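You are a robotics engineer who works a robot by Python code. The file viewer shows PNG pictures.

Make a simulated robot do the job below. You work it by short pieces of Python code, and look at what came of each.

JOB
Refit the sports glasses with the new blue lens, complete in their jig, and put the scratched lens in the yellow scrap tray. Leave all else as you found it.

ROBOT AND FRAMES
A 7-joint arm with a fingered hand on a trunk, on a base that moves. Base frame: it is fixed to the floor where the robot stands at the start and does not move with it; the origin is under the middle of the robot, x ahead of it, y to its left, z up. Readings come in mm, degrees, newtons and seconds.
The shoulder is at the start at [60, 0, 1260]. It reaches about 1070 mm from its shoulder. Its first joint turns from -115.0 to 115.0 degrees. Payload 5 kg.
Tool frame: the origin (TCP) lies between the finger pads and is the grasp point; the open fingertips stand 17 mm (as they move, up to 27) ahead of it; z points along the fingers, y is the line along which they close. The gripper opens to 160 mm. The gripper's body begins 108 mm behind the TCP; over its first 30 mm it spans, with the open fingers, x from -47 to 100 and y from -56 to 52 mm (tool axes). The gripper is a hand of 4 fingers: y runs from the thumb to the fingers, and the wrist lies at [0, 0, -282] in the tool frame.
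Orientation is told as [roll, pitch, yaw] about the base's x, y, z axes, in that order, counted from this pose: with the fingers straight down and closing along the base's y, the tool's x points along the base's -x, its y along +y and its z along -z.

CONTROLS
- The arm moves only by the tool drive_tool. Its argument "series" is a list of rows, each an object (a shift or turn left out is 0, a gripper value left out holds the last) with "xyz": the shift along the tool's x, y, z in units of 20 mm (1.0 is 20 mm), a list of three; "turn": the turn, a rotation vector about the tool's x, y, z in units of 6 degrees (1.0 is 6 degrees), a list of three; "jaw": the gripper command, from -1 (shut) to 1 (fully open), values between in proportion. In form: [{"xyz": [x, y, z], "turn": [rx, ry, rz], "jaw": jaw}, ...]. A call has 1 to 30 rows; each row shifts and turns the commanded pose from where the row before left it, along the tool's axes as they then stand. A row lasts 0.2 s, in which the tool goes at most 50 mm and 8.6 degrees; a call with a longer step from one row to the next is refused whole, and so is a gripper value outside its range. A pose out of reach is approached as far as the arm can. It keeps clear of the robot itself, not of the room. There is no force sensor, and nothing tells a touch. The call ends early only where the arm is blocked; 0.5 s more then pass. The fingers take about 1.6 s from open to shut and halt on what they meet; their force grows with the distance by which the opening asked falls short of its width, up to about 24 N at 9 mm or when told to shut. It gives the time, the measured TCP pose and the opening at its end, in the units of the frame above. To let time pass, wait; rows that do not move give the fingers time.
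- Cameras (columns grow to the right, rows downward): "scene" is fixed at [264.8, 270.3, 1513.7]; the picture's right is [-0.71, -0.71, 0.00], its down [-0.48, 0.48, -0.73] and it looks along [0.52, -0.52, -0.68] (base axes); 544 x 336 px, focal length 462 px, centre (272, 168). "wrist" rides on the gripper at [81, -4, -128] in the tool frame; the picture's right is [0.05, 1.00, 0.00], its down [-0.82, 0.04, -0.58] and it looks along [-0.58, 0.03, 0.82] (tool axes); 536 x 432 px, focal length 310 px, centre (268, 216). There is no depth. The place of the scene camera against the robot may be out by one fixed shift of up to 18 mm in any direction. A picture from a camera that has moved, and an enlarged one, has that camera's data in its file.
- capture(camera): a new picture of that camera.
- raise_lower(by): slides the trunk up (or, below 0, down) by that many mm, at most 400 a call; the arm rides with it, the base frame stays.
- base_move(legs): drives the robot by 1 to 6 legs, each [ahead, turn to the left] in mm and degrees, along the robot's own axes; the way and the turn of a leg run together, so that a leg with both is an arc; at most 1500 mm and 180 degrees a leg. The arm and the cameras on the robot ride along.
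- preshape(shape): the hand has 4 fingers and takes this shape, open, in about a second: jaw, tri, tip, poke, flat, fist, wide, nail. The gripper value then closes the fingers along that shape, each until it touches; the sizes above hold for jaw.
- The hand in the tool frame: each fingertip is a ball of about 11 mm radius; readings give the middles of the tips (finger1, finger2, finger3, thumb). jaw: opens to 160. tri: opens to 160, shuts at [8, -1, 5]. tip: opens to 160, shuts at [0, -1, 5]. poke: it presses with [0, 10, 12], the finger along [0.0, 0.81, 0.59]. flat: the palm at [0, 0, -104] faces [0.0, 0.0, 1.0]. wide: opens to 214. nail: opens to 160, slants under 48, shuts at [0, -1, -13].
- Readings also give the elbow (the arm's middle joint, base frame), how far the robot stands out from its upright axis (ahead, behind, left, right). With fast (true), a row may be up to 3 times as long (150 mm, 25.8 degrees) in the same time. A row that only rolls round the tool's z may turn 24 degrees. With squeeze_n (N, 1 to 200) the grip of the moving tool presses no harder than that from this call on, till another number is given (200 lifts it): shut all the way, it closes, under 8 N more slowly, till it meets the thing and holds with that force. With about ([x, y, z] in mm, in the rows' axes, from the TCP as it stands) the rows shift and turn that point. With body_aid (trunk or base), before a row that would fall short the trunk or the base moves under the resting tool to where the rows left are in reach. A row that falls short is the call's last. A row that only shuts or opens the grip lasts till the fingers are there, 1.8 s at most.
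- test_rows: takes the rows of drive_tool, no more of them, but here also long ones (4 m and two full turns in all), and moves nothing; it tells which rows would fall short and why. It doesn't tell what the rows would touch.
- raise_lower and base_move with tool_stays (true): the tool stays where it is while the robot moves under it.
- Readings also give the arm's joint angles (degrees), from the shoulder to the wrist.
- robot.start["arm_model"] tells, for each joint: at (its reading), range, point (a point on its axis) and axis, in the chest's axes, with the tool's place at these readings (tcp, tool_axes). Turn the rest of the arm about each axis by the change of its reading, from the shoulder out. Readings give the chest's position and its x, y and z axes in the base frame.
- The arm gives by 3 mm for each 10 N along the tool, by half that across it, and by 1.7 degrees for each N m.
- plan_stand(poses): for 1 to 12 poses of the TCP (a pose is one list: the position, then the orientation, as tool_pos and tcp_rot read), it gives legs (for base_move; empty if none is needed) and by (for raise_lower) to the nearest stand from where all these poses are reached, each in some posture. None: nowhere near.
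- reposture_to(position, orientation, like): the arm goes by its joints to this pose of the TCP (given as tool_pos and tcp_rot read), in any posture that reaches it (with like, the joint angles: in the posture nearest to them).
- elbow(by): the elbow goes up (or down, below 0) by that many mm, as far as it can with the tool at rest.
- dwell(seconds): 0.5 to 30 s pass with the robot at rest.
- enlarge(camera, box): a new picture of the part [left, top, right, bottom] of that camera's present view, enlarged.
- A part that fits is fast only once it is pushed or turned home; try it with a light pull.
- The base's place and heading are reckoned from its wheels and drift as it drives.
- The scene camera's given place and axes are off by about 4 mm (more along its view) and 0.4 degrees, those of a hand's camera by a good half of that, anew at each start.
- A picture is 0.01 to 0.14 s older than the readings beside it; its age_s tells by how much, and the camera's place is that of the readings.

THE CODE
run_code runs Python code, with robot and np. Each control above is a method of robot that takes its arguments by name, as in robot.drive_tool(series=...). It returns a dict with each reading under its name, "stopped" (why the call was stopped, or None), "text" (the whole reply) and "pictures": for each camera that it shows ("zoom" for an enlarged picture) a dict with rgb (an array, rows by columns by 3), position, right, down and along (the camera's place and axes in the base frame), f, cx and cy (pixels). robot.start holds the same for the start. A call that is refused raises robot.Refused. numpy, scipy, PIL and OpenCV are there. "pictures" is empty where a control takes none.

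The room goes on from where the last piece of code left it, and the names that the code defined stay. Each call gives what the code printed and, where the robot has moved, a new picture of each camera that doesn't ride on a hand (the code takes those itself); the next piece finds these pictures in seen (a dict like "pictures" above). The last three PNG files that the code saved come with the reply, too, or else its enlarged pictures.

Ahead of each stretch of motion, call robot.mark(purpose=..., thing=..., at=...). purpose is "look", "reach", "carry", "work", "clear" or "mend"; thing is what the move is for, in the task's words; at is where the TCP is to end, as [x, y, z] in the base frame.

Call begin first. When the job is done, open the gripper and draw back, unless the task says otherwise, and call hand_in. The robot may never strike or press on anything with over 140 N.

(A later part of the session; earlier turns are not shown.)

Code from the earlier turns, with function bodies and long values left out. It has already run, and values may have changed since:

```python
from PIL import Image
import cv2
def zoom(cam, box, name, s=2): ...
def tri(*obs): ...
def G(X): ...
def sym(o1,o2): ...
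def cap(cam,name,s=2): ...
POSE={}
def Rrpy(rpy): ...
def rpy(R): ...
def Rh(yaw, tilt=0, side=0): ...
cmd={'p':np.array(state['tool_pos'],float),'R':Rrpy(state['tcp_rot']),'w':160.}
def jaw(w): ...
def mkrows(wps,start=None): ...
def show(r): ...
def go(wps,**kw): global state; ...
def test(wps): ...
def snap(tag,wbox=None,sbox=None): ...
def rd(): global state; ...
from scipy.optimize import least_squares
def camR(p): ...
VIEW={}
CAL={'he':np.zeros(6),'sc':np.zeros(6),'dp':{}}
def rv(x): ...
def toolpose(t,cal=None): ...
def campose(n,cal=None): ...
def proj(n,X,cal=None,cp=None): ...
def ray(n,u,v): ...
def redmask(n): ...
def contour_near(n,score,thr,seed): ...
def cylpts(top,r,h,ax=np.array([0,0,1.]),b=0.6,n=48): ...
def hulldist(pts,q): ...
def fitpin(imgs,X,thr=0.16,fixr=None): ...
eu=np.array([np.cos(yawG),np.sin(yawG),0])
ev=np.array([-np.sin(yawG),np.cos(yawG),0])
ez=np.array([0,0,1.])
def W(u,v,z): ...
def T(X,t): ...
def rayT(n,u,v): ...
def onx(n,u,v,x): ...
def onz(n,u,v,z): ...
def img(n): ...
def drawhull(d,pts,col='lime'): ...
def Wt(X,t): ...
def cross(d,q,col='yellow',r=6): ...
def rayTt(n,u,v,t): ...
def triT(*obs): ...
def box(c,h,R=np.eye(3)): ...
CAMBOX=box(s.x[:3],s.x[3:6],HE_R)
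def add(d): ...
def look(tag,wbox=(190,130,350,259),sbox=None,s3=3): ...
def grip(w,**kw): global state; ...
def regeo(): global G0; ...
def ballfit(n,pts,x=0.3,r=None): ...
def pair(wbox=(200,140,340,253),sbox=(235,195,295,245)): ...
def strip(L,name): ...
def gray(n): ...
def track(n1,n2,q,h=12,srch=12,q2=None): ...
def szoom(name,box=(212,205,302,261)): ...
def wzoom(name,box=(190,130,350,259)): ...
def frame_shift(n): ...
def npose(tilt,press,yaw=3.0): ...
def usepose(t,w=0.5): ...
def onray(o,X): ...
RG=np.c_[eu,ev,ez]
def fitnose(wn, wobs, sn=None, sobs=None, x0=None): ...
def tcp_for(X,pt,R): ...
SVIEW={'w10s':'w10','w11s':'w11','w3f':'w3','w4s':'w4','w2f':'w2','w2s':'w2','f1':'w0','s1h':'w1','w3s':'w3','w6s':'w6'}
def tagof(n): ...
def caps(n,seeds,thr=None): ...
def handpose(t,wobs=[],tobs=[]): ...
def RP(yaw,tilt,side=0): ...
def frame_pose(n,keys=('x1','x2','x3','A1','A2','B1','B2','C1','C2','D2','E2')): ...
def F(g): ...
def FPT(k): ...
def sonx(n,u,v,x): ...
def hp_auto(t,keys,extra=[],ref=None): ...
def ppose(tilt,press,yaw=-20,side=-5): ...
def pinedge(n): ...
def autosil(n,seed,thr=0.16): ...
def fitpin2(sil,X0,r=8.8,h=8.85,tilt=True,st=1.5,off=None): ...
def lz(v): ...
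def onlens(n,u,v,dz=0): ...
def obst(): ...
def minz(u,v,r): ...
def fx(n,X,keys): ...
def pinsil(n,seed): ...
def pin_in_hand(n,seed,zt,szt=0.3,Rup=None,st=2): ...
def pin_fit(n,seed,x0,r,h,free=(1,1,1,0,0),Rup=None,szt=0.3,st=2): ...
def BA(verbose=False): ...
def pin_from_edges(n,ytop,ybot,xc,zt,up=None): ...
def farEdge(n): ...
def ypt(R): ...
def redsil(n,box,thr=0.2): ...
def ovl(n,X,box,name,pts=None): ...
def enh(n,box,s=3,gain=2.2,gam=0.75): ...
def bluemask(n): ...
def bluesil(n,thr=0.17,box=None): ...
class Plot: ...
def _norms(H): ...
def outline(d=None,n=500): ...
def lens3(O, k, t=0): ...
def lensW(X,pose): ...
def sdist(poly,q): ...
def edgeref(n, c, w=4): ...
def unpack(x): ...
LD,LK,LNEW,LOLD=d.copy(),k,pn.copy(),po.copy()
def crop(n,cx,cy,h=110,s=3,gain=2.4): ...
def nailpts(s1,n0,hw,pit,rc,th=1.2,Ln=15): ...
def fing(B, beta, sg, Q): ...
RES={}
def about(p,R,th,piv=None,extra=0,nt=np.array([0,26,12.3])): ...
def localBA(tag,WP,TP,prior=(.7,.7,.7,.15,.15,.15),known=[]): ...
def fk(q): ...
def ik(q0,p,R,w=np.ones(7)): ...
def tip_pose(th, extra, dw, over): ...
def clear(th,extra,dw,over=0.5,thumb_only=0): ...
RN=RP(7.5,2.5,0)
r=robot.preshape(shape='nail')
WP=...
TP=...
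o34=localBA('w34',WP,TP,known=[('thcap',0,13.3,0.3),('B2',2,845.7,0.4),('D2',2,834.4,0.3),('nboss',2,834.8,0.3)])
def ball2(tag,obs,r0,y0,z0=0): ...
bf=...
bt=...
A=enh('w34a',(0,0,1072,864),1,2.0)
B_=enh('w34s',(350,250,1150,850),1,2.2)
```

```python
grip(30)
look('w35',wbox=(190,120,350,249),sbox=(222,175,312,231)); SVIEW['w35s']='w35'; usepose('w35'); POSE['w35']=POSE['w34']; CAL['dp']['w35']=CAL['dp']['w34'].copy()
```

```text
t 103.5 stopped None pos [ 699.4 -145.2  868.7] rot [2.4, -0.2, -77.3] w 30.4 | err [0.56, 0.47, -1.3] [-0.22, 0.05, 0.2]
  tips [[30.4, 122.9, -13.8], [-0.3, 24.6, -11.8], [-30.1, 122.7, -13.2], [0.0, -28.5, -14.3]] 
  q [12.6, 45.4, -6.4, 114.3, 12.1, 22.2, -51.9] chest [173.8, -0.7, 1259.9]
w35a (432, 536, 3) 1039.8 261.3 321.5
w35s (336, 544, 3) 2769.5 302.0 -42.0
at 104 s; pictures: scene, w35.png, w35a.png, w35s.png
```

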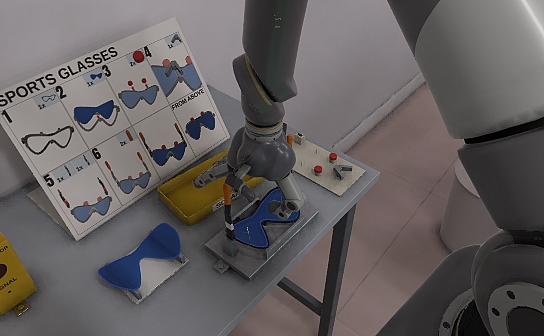

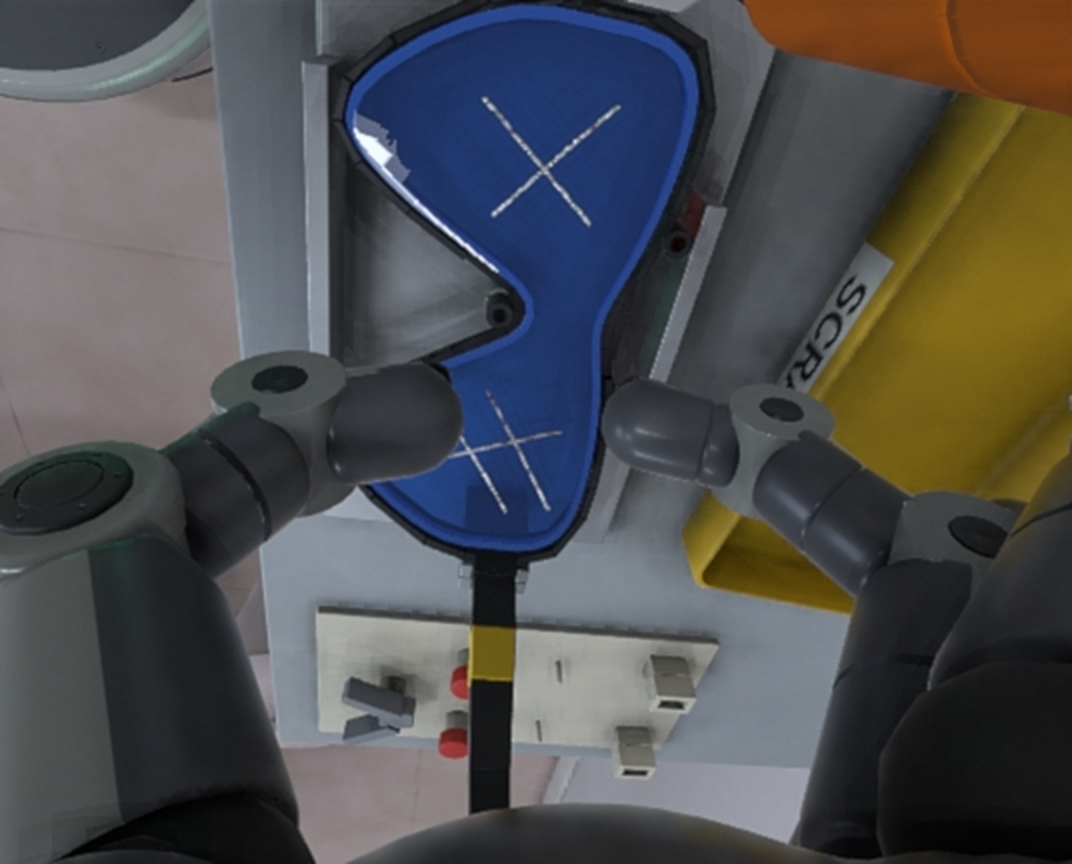

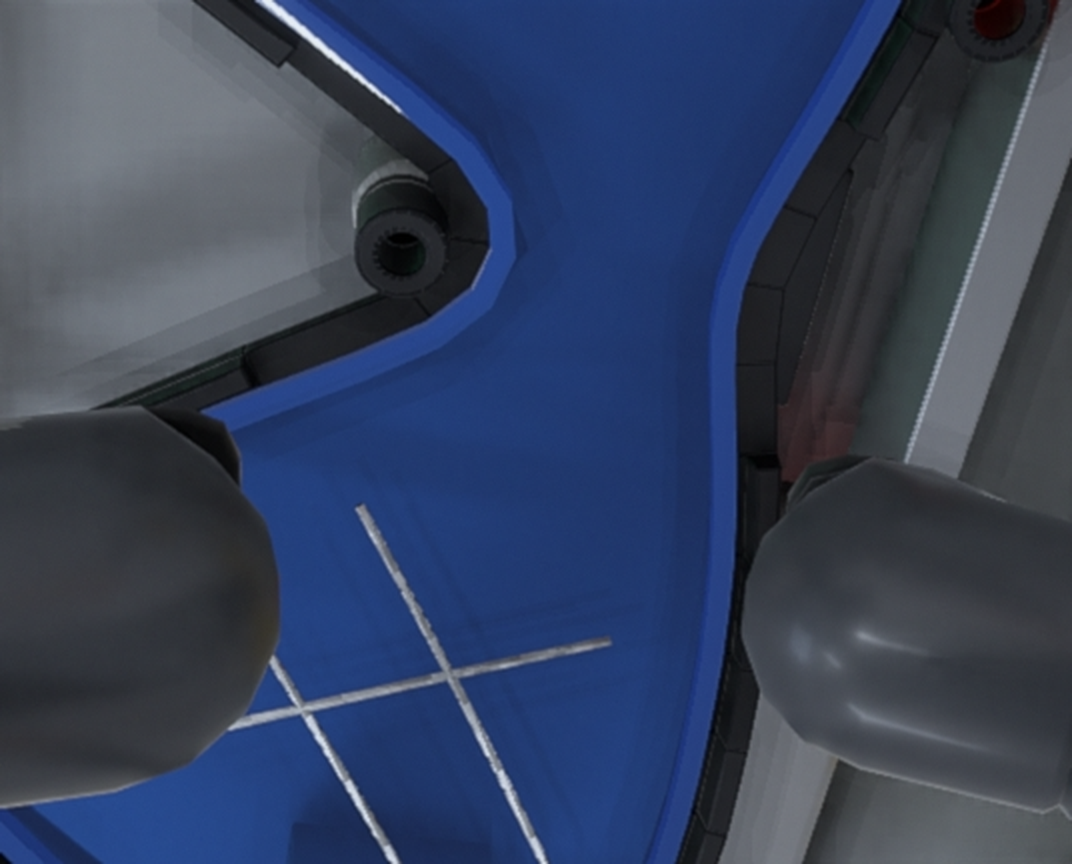

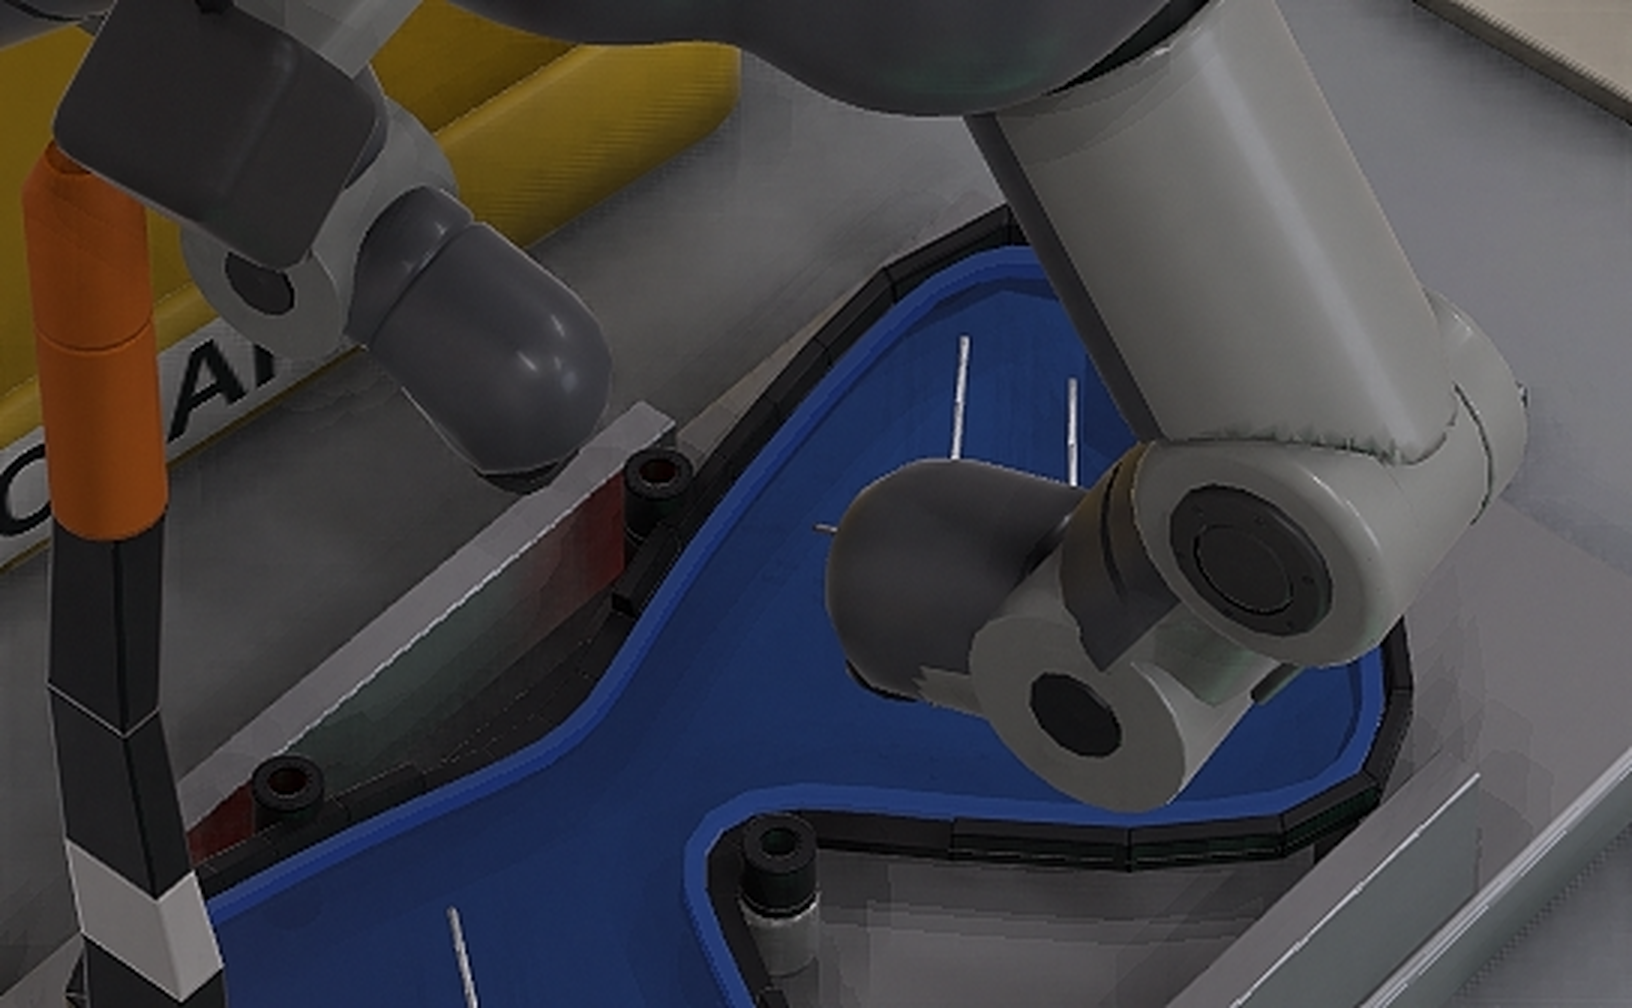

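```python
c1=caps('w35',[(279,379,14),(781,409,13)]); c2=caps('w35s',[(1075,713,35)])
def triTT(tag,*obs): X,r=tri(*obs); return T(X,tag)
thc=triTT('w35',('w35',)+c1[0],('w35s',)+c2[0]); f2c=triTT('w35',('w35',)+c1[1],('w35s',260,281)); print(thc,f2c,onx('w35',*c1[1],10.7))
bf=ball2('w35',{'w35a':[(742,615),(751,560),(786,510),(755,680),(800,740),(845,765)],'w35s':[(611,372),(605,410),(586,441),(560,463),(526,475),(600,325)]},10.7,25,-16)
bt=ball2('w35',{'w35a':[(280,595),(266,520),(243,488),(274,655),(238,718),(185,768),(200,433)],'w35s':[(826,575),(832,620),(847,661),(836,530),(865,490),(910,463)]},13,-28,-17)
FG={}
for nm,B,cp_,sg in (('f2',bf,onx('w35',*c1[1],10.7),1),('th',bt,thc,-1)):
    be=np.arctan2(B[2]-cp_[2],abs(B[1]-cp_[1])); x=RES[nm]; Q=fing(B[1:3],be,sg,nailpts(x[-6],x[-5],x[-4],x[-3],x[-2],Ln=x[-1]))
    print(nm,'slope',np.degrees(be),'len',np.hypot(B[2]-cp_[2],B[1]-cp_[1]),'lead',Q[np.argmin(Q[:,1]*sg)],'low',Q[np.argmax(Q[:,2])])
    FG[nm]=dict(B=np.r_[0,B[1:3]],D=np.r_[0,cp_[1:]],Q=Q)
for z in (832,833,834,835):
    print(z,'back',[np.round(G(onz('w35a',*q,z))[:2],1) for q in ((1037,58),(972,260),(906,455))],[np.round(G(onz('w31t',*q,z))[:2],1) for q in ((190,668),(340,540),(480,424))])
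for z in (835,836,837):
    print(z,'front',[np.round(G(onz('w35',*q,z))[:2],1) for q in ((303,63),(328,66),(309,345),(330,345))],[np.round(G(onz('w35s',*q,z))[:2],1) for q in ((1479,775),(1447,750),(1230,990),(1190,970))])
print('temple',[np.round(G(onz('w35s',*q,z)),1) for q,z in (((82,160),993),)], [np.round(G(onz('k6',313,72,z)),1) for z in (991,993,995)])
```

```text
[ 13.16 -51.32 -24.93] [  8.44  51.97 -21.48] [ 10.7   50.34 -24.98]
ball [ -0.16  26.1  -15.88  10.86] res [ 0.   0.  -0.3  0.1  0.2  0.1 -0.2 -0.   0.   0.1  0.1 -0.2  0.1 -0. ]
ball [ -0.12 -29.05 -17.77  13.23] res [-0.   0.1 -0.3  0.1 -0.1  0.1  0.2 -0.1 -0.2  0.2  0.1  0.  -0.   0.2 -0. ]
f2 slope 20.58579509879955 len 25.897184582258774 lead [ 2.5  19.46 -6.02] low [ 2.5  19.6  -4.83]
th slope 17.83312317195928 len 23.389001183234097 lead [  3.7  -19.63  -6.27] low [  3.7  -19.68  -5.07]
832 back [array([ 5.9, 25.2]), array([6.1, 6.6]), array([  6. , -13.6])] [array([ 6.3, 21.8]), array([6.5, 7.9]), array([ 6.5, -5.1])]
833 back [array([ 5.6, 25.6]), array([5.8, 7. ]), array([  5.7, -13.1])] [array([ 5.7, 22.5]), array([5.9, 8.5]), array([ 5.8, -4.4])]
834 back [array([ 5.2, 25.9]), array([5.4, 7.5]), array([  5.3, -12.6])] [array([ 5. , 23.1]), array([5.2, 9.2]), array([ 5.2, -3.8])]
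835 back [array([ 4.8, 26.2]), array([5. , 7.9]), array([  4.9, -12. ])] [array([ 4.4, 23.7]), array([4.6, 9.8]), array([ 4.6, -3.1])]
835 front [array([-97.5,  54.7]), array([-91.9,  55.1]), array([-97.9, -17.8]), array([-91.9, -16.8])] [array([-96. , -55.7]), array([-91.2, -56.3]), array([-94.3, -14.8]), array([-89.4, -14.2])]
836 front [array([-97.2,  54.8]), array([-91.7,  55.2]), array([-97.6, -17.2]), array([-91.7, -16.3])] [array([-96.5, -55. ]), array([-91.7, -55.6]), array([-94.8, -14.1]), array([-89.9, -13.5])]
837 front [array([-96.9,  55. ]), array([-91.5,  55.3]), array([-97.4, -16.7]), array([-91.5, -15.7])] [array([-97. , -54.2]), array([-92.2, -54.9]), array([-95.3, -13.4]), array([-90.4, -12.8])]
temple [array([-35.7,  83.9, 993. ])] [array([-33.5,  82.1, 991. ]), array([-35. ,  83.5, 993. ]), array([-36.5,  84.9, 995. ])]
at 104 s; pictures: none, as the robot has not moved
```

```python
sl=[('w35s',q) for q in ((25,200),(37,340),(54,520),(151,235),(157,340),(166,495))]+[('w35',q) for q in ((800,57),(900,80),(1000,99),(1065,111))]+[('w31',q) for q in ((880,66),(970,81),(1065,95))]
rs=[ray(n,*q) for n,q in sl]
def f(x):
    a=W(x[0],x[1],960); ax=RG@np.array([x[2],x[3],1]); r=[]
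    for o,d in rs: n=np.cross(d,ax); r.append(abs((a-o)@n)/np.linalg.norm(n)-x[4])
    return r+[x[2]*20,x[3]*5,(x[4]-6.3)]
s=least_squares(f,[-34.4,81,0,0,6.3]); print(s.x,np.round(s.fun,2)); TEM=s.x
def hullpts(V,n=9):
    V=np.array(V); g=np.linspace(0,1,n); a,b,c=[m.ravel()[:,None] for m in np.meshgrid(g,g,g)]
    return V[3]+a*(V[1]-V[3])+b*(V[2]-V[3])+c*(V[7]-V[3])
CB=hullpts(CAMBOX,13)
LO=outline(LD,2000); back=LO[(np.abs(LO[:,1])<25)&(LO[:,0]>-20)]; back=back[np.argsort(back[:,1])]
def edge_u(v,sh=-1.15): return np.interp(v-0.3,back[:,1],back[:,0])+sh
print('edge',edge_u(0,0),edge_u(5,0),edge_u(10,0))
def Gs(X): return (np.atleast_2d(X)-W(0,0,0))@RG
def dbox(c,u0,u1,z1): c=np.atleast_2d(c); return np.hypot(np.maximum(np.maximum(u0-c[:,0],c[:,0]-u1),0),np.maximum(c[:,2]-z1,0))
flank=LO[(LO[:,0]<-54)&(np.abs(LO[:,1])<44)&(np.abs(LO[:,1])>16)]; flank=flank[::6]
RIMO=np.c_[flank[:,0]-3.4*0.56,flank[:,1]-np.sign(flank[:,1])*3.4*0.83+0.3,832.5+0.004*flank[:,1]**2]
def clr(p,R,FG=FG,th=0):
    o={}; seg=lambda a,b:Gs(p+np.linspace(a,b,14)@R.T)
    o['bwall']=dbox(seg(FG['f2']['B'],FG['f2']['D']),5.7,10.6,833.3).min()-11
    D=FG['th']['D']; o['fwall']=min(dbox(Gs(p+R@D),-97,-91.7,836).min()-13,dbox(seg(D-[12,0,0],D+[12,0,0]),-97,-91.7,836).min()-12)
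    S=seg(FG['th']['B'],D); rr=np.hypot(S[:,0]+44.4,S[:,1]-0.5); o['boss']=np.hypot(np.maximum(rr-4.3,0),np.maximum(S[:,2]-834.8,0)).min()-13
    o['rim']=np.linalg.norm(S[:,None]-RIMO[None],axis=2).min()-13
    N=Gs(p+FG['th']['Q']@R.T); rr=np.hypot(N[:,0]+44.4,N[:,1]-0.5); o['nailboss']=np.hypot(np.maximum(rr-4.3,0),np.maximum(N[:,2]-834.8,0)).min(); o['thnailz']=N[:,2].min()
    H=Gs(p+CB@R.T); dz=H[:,2]-960; rr=np.hypot(H[:,0]-TEM[0]-TEM[2]*dz,H[:,1]-TEM[1]-TEM[3]*dz); o['cam']=np.hypot(np.maximum(rr-TEM[4],-9),np.maximum(H[:,2]-993,0)).min() if (rr-TEM[4]).min()>0 else np.where(H[:,2]>993,H[:,2]-993,rr-TEM[4]).min()
    return {k:round(float(v),1) for k,v in o.items()}
def landing(yaw,tilt,side,vf,gap):
    R=RP(yaw,tilt,side); Q=FG['f2']['Q']; N=(Q@R.T)@RG
    v0=vf-N[:,1].mean(); v=N[:,1]+v0
    z0=np.max(829.7+0.004*(v-0.3)**2-N[:,2]); u0=np.max(edge_u(v)-N[:,0])+gap
    return W(u0,v0,z0),R
for a in [(7.5,2.5,0,3),(7.5,1.5,0,3),(7.5,0.5,0,3),(9,1,0,4),(9,1,1.5,4),(9,0,1.5,4),(11,0.5,2,5)]:
    for gap in (1.5,-1): p_,R_=landing(*a,gap); print(a,gap,np.round(G(p_),1),clr(p_,R_))
```

```text
[-33.44  81.85  -0.01   0.01   5.53] [-0.11 -0.08 -0.18  0.05 -0.11 -0.35 -0.08  0.   -0.08 -0.13  0.13  0.13  0.06 -0.19  0.03 -0.77]
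edge -11.791927759585475 -11.335552369273346 -10.212868347346875
(7.5, 2.5, 0, 3) 1.5 [-29.5  -0.2 824.1] {'bwall': 0.2, 'fwall': 1.9, 'boss': -0.5, 'rim': -0.7, 'nailboss': 1.0, 'thnailz': 828.3, 'cam': 2.1}
(7.5, 2.5, 0, 3) -1 [-32.   -0.2 824.1] {'bwall': 1.2, 'fwall': 0.3, 'boss': 1.7, 'rim': 0.1, 'nailboss': 3.5, 'thnailz': 828.3, 'cam': 4.5}
(7.5, 1.5, 0, 3) 1.5 [-29.6  -0.2 824.5] {'bwall': -0.1, 'fwall': 3.0, 'boss': -0.2, 'rim': -0.3, 'nailboss': 1.1, 'thnailz': 829.0, 'cam': -0.2}
(7.5, 1.5, 0, 3) -1 [-32.1  -0.2 824.5] {'bwall': 0.9, 'fwall': 1.5, 'boss': 1.9, 'rim': 0.5, 'nailboss': 3.6, 'thnailz': 829.0, 'cam': 2.2}
(7.5, 0.5, 0, 3) 1.5 [-29.8  -0.2 824.8] {'bwall': -0.4, 'fwall': 4.2, 'boss': 0.1, 'rim': 0.3, 'nailboss': 1.1, 'thnailz': 829.7, 'cam': -2.5}
(7.5, 0.5, 0, 3) -1 [-32.3  -0.2 824.8] {'bwall': 0.5, 'fwall': 2.7, 'boss': 2.1, 'rim': 1.0, 'nailboss': 3.6, 'thnailz': 829.7, 'cam': -0.1}
(9, 1, 0, 4) 1.5 [-29.4   0.2 824.7] {'bwall': -0.3, 'fwall': 3.8, 'boss': -0.3, 'rim': -0.3, 'nailboss': 0.7, 'thnailz': 829.4, 'cam': 0.4}
(9, 1, 0, 4) -1 [-31.9   0.2 824.7] {'bwall': 0.6, 'fwall': 2.4, 'boss': 1.7, 'rim': 0.3, 'nailboss': 3.2, 'thnailz': 829.4, 'cam': 2.8}
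(9, 1, 1.5, 4) 1.5 [-29.4   0.4 824.6] {'bwall': -0.4, 'fwall': 4.0, 'boss': -0.3, 'rim': -0.6, 'nailboss': 0.7, 'thnailz': 829.2, 'cam': 0.5}
(9, 1, 1.5, 4) -1 [-31.9   0.4 824.6] {'bwall': 0.6, 'fwall': 2.4, 'boss': 1.7, 'rim': 0.1, 'nailboss': 3.2, 'thnailz': 829.2, 'cam': 3.0}
(9, 0, 1.5, 4) 1.5 [-29.5   0.3 824.9] {'bwall': -0.7, 'fwall': 5.1, 'boss': 0.0, 'rim': -0.1, 'nailboss': 0.7, 'thnailz': 829.9, 'cam': -1.8}
(9, 0, 1.5, 4) -1 [-32.    0.3 824.9] {'bwall': 0.2, 'fwall': 3.6, 'boss': 2.0, 'rim': 0.6, 'nailboss': 3.2, 'thnailz': 829.9, 'cam': 0.6}
(11, 0.5, 2, 5) 1.5 [-29.    0.6 824.8] {'bwall': -0.6, 'fwall': 4.9, 'boss': -0.3, 'rim': -1.1, 'nailboss': 0.3, 'thnailz': 829.5, 'cam': 1.8}
(11, 0.5, 2, 5) -1 [-31.5   0.6 824.8] {'bwall': 0.3, 'fwall': 3.5, 'boss': 1.6, 'rim': -0.5, 'nailboss': 2.8, 'thnailz': 829.5, 'cam': 4.2}
at 104 s; pictures: none, as the robot has not moved
```

```python
def edge_u(v,sh=-1.55): return np.interp(v-0.3,back[:,1],back[:,0])+sh
pL,RN=landing(8.2,2.2,0.5,3.8,0.9); print(G(pL),clr(pL,RN),clr(pL-2.6*eu,RN))
off=toolpose('w34')[0]-POSE['w34']['c0']; print(RG.T@off)
robot.mark(purpose='reach',thing='scratched lens',at=[float(x) for x in pL])
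tg=pL-off
go([(tg+28*ez-1.5*eu,RN,None,18),(tg+14*ez-1*eu,RN,None,14),(tg+7.5*ez,RN,None,7)])
look('w36',wbox=(190,130,350,259),sbox=(222,190,312,246)); SVIEW['w36s']='w36'; usepose('w36')
```

```text
[-30.34   0.41 824.23] {'bwall': 0.4, 'fwall': 1.8, 'boss': 0.2, 'rim': -0.4, 'nailboss': 1.9, 'thnailz': 828.5, 'cam': 3.1} {'bwall': 1.4, 'fwall': 0.2, 'boss': 2.4, 'rim': 0.6, 'nailboss': 4.4, 'thnailz': 828.5, 'cam': 5.7}
[-0.31 -0.26 -0.83]
t 104.8 stopped None pos [ 703.1 -146.   830. ] rot [2.1, 0.4, -76.8] w 30.5 | err [-0.65, -1.13, -2.56] [-0.12, 0.07, 0.0]
  tips [[30.2, 125.5, -15.3], [0.4, 25.3, -11.2], [-30.8, 125.1, -15.0], [0.7, -28.2, -14.2]] 
  q [13.9, 50.9, -4.9, 111.2, 12.7, 19.8, -52.0] chest [173.9, -0.8, 1259.9]
w36a (432, 536, 3) 1039.8 261.3 288.0
w36s (336, 544, 3) 2769.5 302.0 -132.0
at 105 s; pictures: scene, w36.png, w36a.png, w36s.png
```

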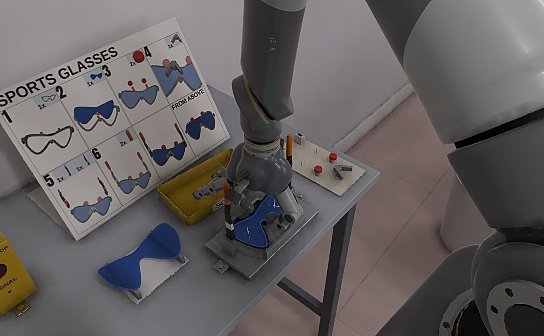

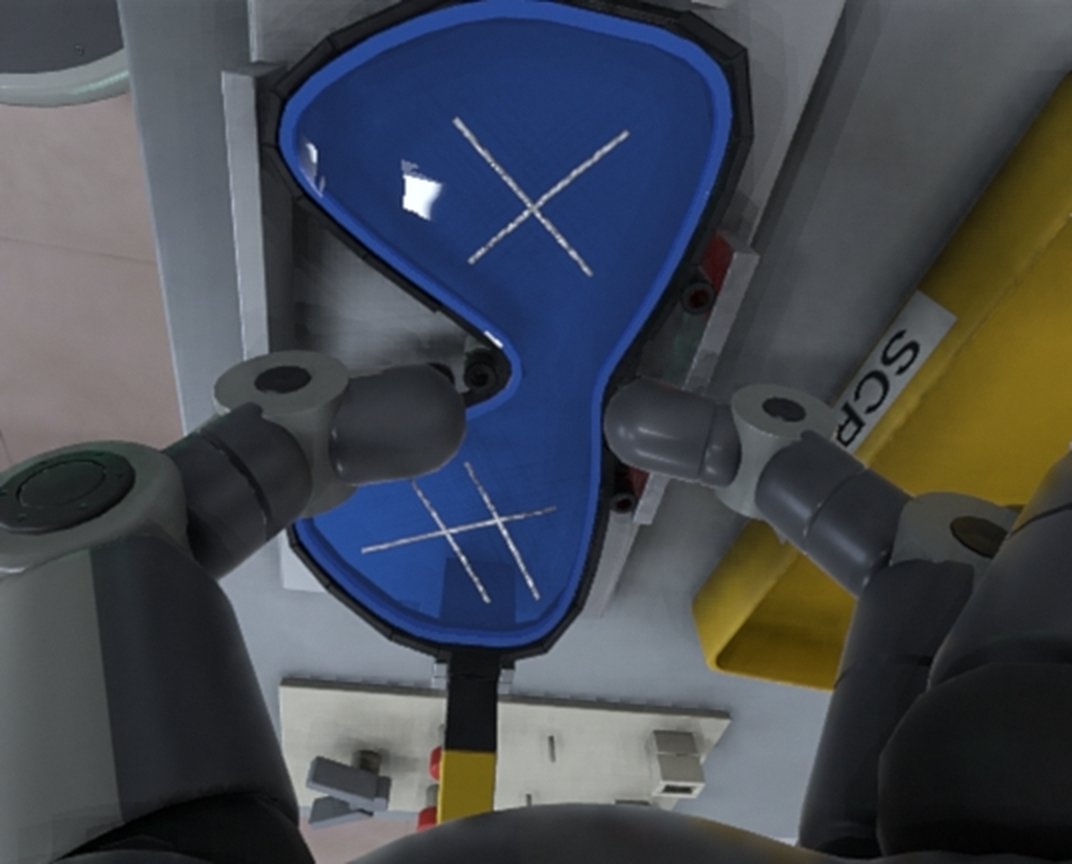

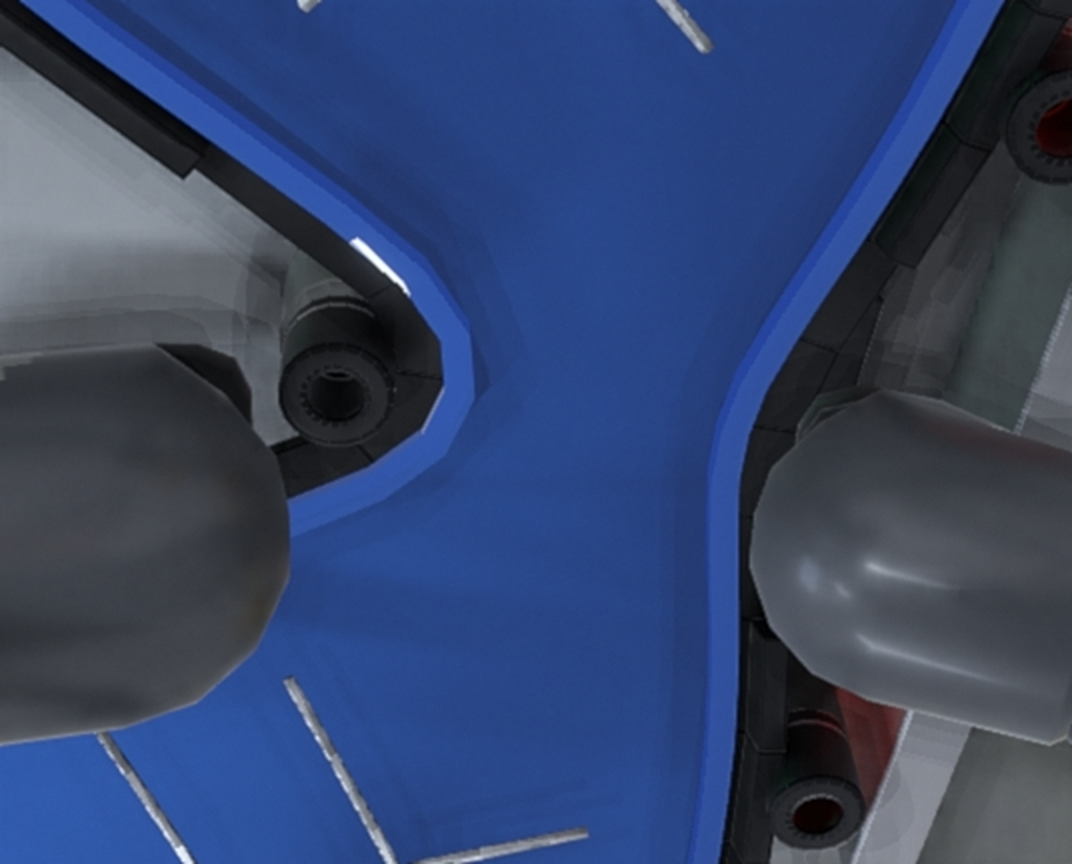

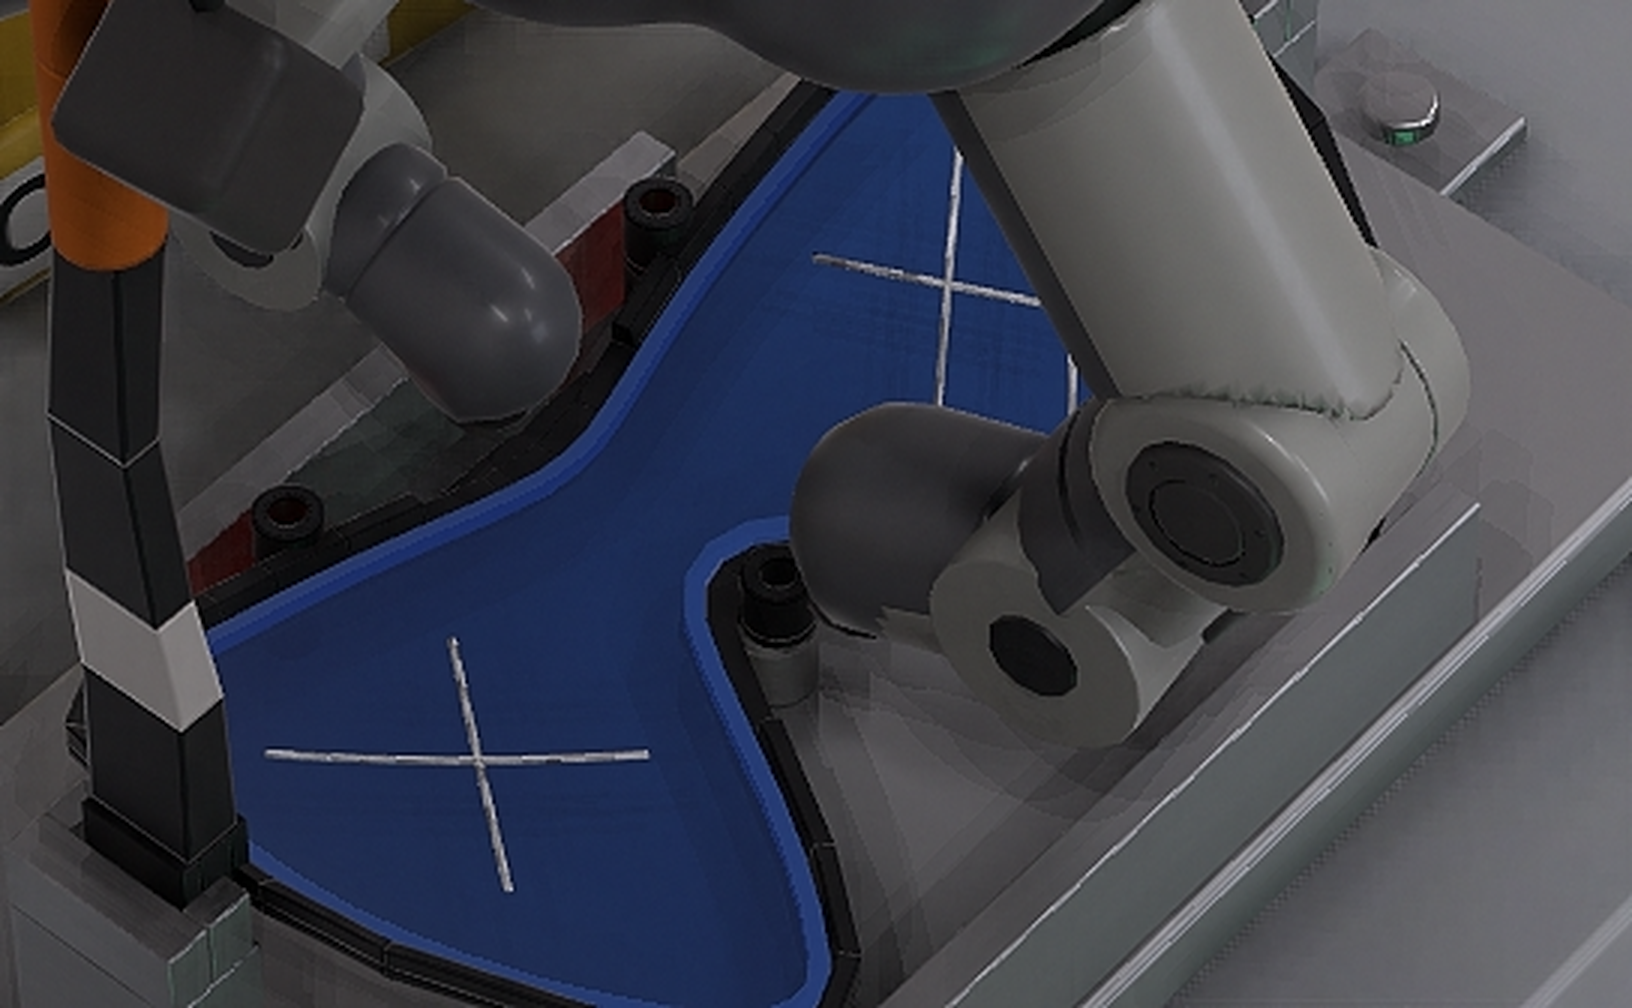

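```python
c1=caps('w36',[(282,379,14),(783,410,13)])
WP={'nboss':[('w36a',337,394),('w36s',775,573)],'bossL':[('w36',699,297),('w36s',288,511)],'bossR':[('w36a',817,815),('w36s',658,201)],
    'D2':[('w36a',709,49),('w36s',452,639)],'E2':[('w36',470,264),('w36s',648,754)],'C2':[('w36a',587,833),('w36s',813,259)],'x3':[('w36',533,207),('w36s',478,761)]}
TP={'thcap':[('w36',)+c1[0],('w36s',)+caps('w36s',[(1033,655,35)])[0]],'big':[('w36',69,490),('w36s',1204,513)]}
o36=localBA('w36',WP,TP,known=[('thcap',0,13.2,0.2),('thcap',2,-24.9,0.3),('x3',2,837.65,0.3),('D2',2,834.4,0.3),('nboss',2,834.8,0.3)])
bf=ball2('w36',{'w36a':[(751,550),(760,495),(795,445),(764,615),(809,675),(853,700)],'w36s':[(582,318),(576,355),(557,386),(531,407),(498,419),(571,272)]},10.8,26,-16)
bt=ball2('w36',{'w36a':[(290,530),(276,455),(254,423),(284,590),(249,653),(196,703),(210,370)],'w36s':[(790,515),(796,560),(811,598),(800,472),(829,432),(873,405)]},13.1,-28,-17)
FG2={k:{a:b+np.r_[0,(B[1:3]-FG[k]['B'][1:3])] for a,b in FG[k].items()} for k,B in (('f2',bf),('th',bt))}
p,R=toolpose('w36'); N=Gs(p+FG2['f2']['Q']@R.T)
e=np.array([G(onz('w36a',*q,z)) for q,z in (((803,338),832.1),((775,378),832.0),((753,428),831.9),((741,490),831.95),((739,560),832.1),((867,243),832.6))]); print(np.round(e,2),edge_u(e[:,1]))
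print('nail low',N[np.argmin(N[:,2])],'gap',np.min(N[:,0]-edge_u(N[:,1])),'drop',np.min(N[:,2]-829.7-0.004*(N[:,1]-.3)**2))
dz=np.min(N[:,2]-829.7-0.004*(N[:,1]-.3)**2)
for du in (0,-1,-2,-3): print(du,clr(p-dz*ez+du*eu,R,FG2))
```

```text
w36 hand [-30.78  -0.32 831.31] cmd [-30.04   0.68 832.56] ypt [8.1 2.1 0.5] d [-0.33 -0.49  0.03  0.04  0.03 -0.06]
  nboss [-44.23   0.6  834.66] [0.5, 0.9]
  bossL [ -0.86  30.23 838.13] [0.9, 0.5]
  bossR [ -0.8  -29.81 837.99] [0.8, 1.1]
  D2 [-24.14  29.83 834.43] [0.4, 0.7]
  E2 [-50.15  27.68 833.94] [1.3, 0.6]
  C2 [-18.47 -35.78 836.42] [1.1, 1.6]
  x3 [-39.46  42.33 837.74] [0.7, 0.5]
  thcap [ 13.17 -50.43 -25.15] [1.2, 0.7]
  big [ 15.19 -69.28 -62.09] [0.1, 0.0]
ball [  0.29  26.48 -17.07  10.77] res [ 0.   0.1 -0.1  0.   0.  -0.  -0.1 -0.  -0.  -0.   0.1 -0.  -0.   0.1]
ball [  0.21 -28.21 -18.84  13.17] res [-0.   0.1 -0.1  0.1 -0.2 -0.1  0.3 -0.1 -0.3  0.   0.1  0.1  0.2  0.   0.1]
[[-11.81   9.28 832.1 ]
 [-12.93   5.7  832.  ]
 [-13.42   1.27 831.9 ]
 [-12.96  -4.14 831.95]
 [-11.56 -10.3  832.1 ]
 [ -9.52  17.53 832.6 ]] [-11.94 -12.76 -13.32 -12.93 -11.54  -9.91]
nail low [-10.87  -0.06 838.05] gap 0.9609985089168802 drop 8.293005939322535
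0 {'bwall': 0.4, 'fwall': 2.0, 'boss': -0.0, 'rim': -1.0, 'nailboss': 1.5, 'thnailz': 828.4, 'cam': 3.4}
-1 {'bwall': 0.8, 'fwall': 1.3, 'boss': 0.8, 'rim': -0.7, 'nailboss': 2.5, 'thnailz': 828.4, 'cam': 4.4}
-2 {'bwall': 1.2, 'fwall': 0.7, 'boss': 1.7, 'rim': -0.3, 'nailboss': 3.5, 'thnailz': 828.4, 'cam': 5.4}
-3 {'bwall': 1.5, 'fwall': 0.2, 'boss': 2.6, 'rim': 0.1, 'nailboss': 4.5, 'thnailz': 828.4, 'cam': 6.4}
at 105 s; pictures: none, as the robot has not moved
```

```python
PB=(255,160,335,225); SB=(232,200,282,231)
L=[pair(PB,SB)]
p0=cmd['p']+0.9*ev
go([(p0-5*ez,None,None,5),(p0-9.0*ez,None,None,2)])
L.append(pair(PB,SB)); look('w37',wbox=(190,130,350,259),sbox=(222,190,312,246)); SVIEW['w37s']='w37'; usepose('w37')
robot.mark(purpose='work',thing='scratched lens',at=[float(x) for x in cmd['p']+20*ez])
go([(cmd['p']-3.2*eu,None,None,1.1)])
L.append(pair(PB,SB)); look('w38',wbox=(190,130,350,259),sbox=(222,190,312,246)); SVIEW['w38s']='w38'; usepose('w38')
def trk(a,b): 
    return {k:track(a,b,q,srch=20)[0] for k,q in {'x3':(478,761),'C2':(813,259),'nboss':(775,573),'bossL':(288,511),'band':(150,640)}.items()}
print(trk('w36s','w37s')); print(trk('w36s','w38s'))
strip(L,'L.png')
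```

```text
t 105.8 stopped None pos [ 703.1 -143.6  823.4] rot [2.2, 0.5, -76.7] w 30.7 | err [-0.57, 0.37, -0.16] [0.0, -0.0, 0.1]
  tips [[30.2, 125.5, -15.3], [-0.5, 24.9, -11.4], [-30.8, 125.1, -15.0], [0.7, -28.2, -14.2]] 
  q [14.1, 51.8, -4.5, 110.9, 13.1, 19.0, -51.8] chest [173.6, -0.6, 1259.9]
w37a (432, 536, 3) 1039.8 261.3 288.0
w37s (336, 544, 3) 2769.5 302.0 -132.0
t 106.8 stopped None pos [ 701.6 -144.7  823.8] rot [2.2, 0.5, -76.7] w 30.4 | err [1.12, -0.45, 0.24] [0.0, -0.0, 0.1]
  tips [[30.2, 125.5, -15.3], [-0.5, 25.8, -12.4], [-30.8, 125.1, -15.0], [0.4, -26.6, -13.3]] 
  q [14.3, 51.7, -4.4, 111.3, 13.1, 18.7, -51.8] chest [173.8, -0.7, 1259.9]
w38a (432, 536, 3) 1039.8 261.3 288.0
w38s (336, 544, 3) 2769.5 302.0 -132.0
{'x3': array([0.25, 0.  ]), 'C2': array([0., 0.]), 'nboss': array([-4.75,  1.  ]), 'bossL': array([0., 0.]), 'band': array([0., 0.])}
{'x3': array([0.25, 0.  ]), 'C2': array([0., 0.]), 'nboss': array([-0.5,  0. ]), 'bossL': array([0., 0.]), 'band': array([0., 0.])}
at 107 s; pictures: scene, w38a.png, w38s.png, L.png
```

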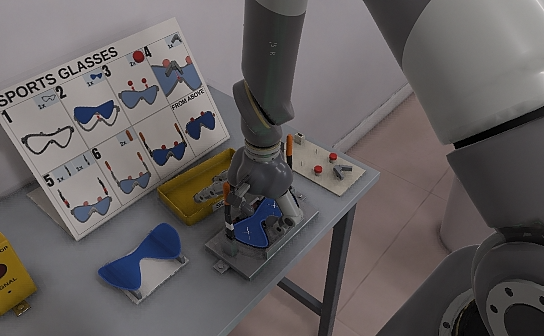

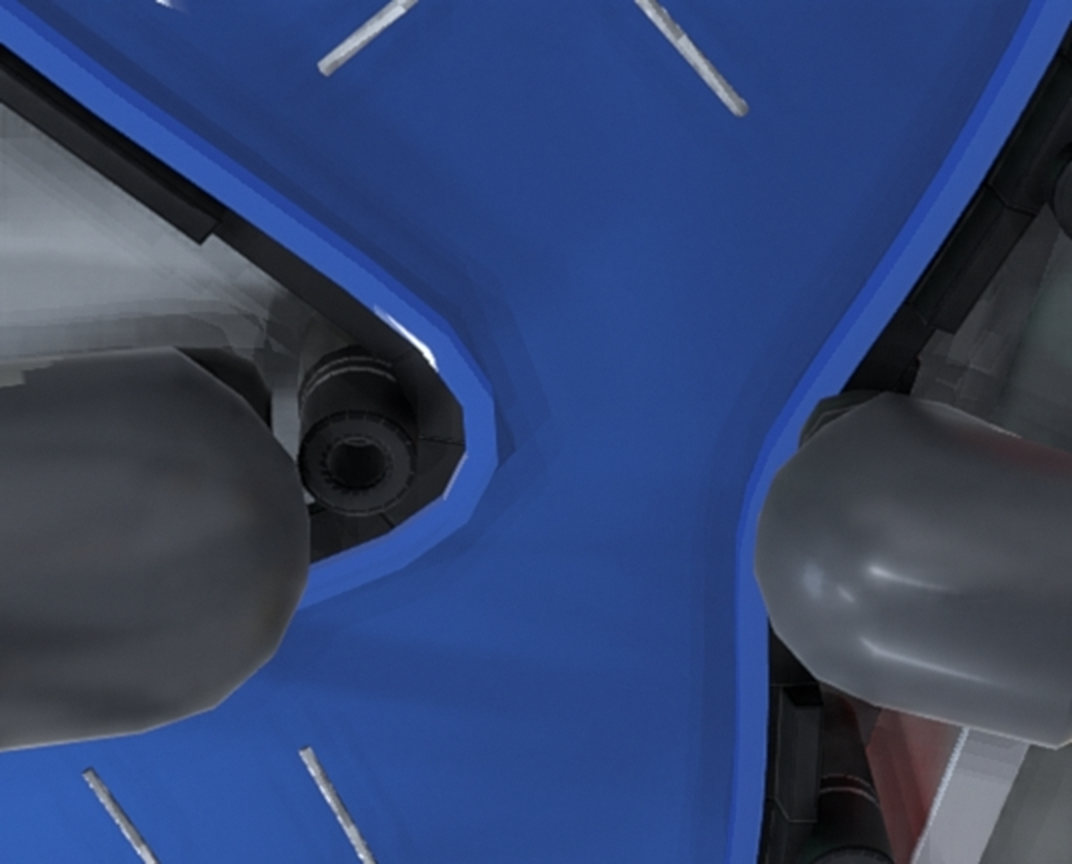

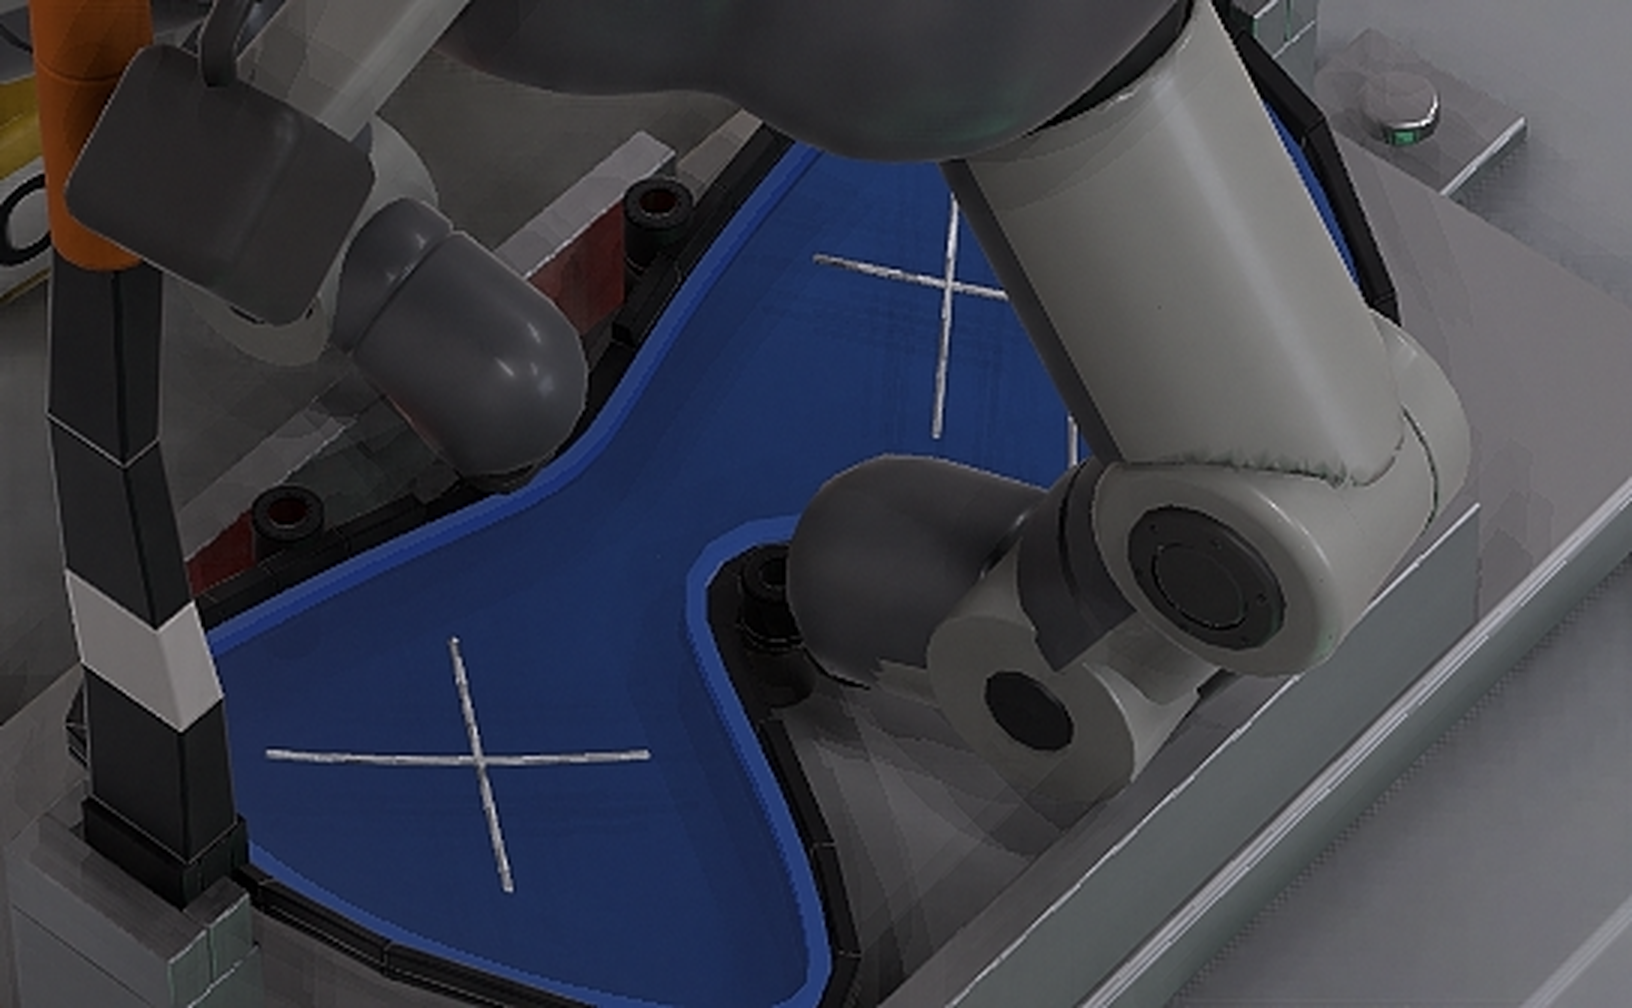

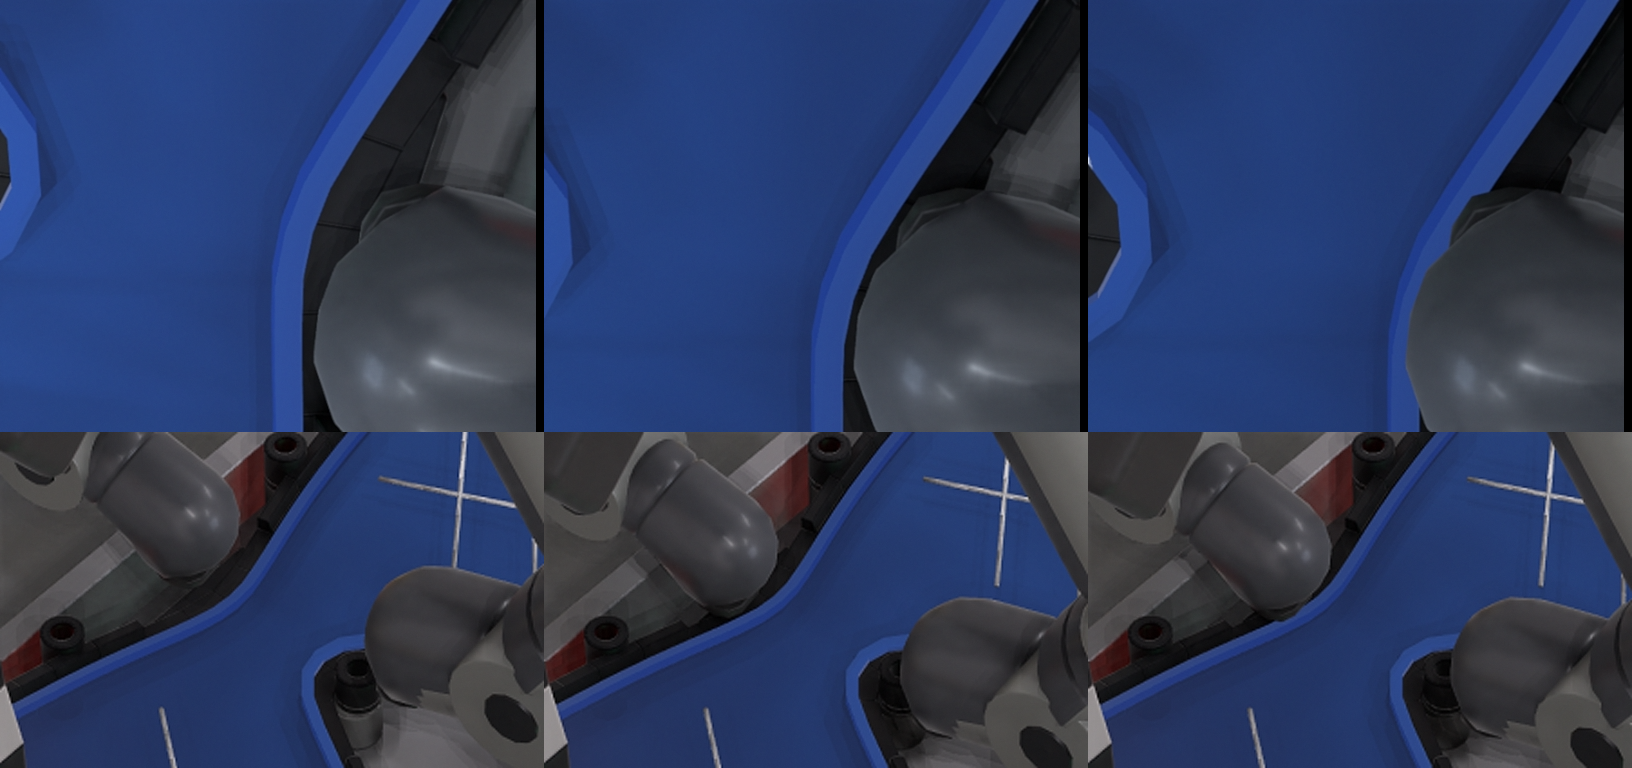

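```python
zoom('wrist',[280,165,330,205],'w38b'); VIEW['w38b']='w38'
zoom('scene',[240,208,262,222],'w38t',3); SVIEW['w38t']='w38'
Image.fromarray(enh('w38b',(0,0,1072,864),1,3)).save('a.png')
Image.fromarray(enh('w38t',(0,0,1632,1008),1,3)).save('b.png')
img('w38').save('c.png')
```

```text
w38b (432, 536, 3) 3328.6 -128.6 548.3
w38t (336, 544, 3) 7385.2 608.0 -584.0
at 107 s; pictures: a.png, b.png, c.png
```

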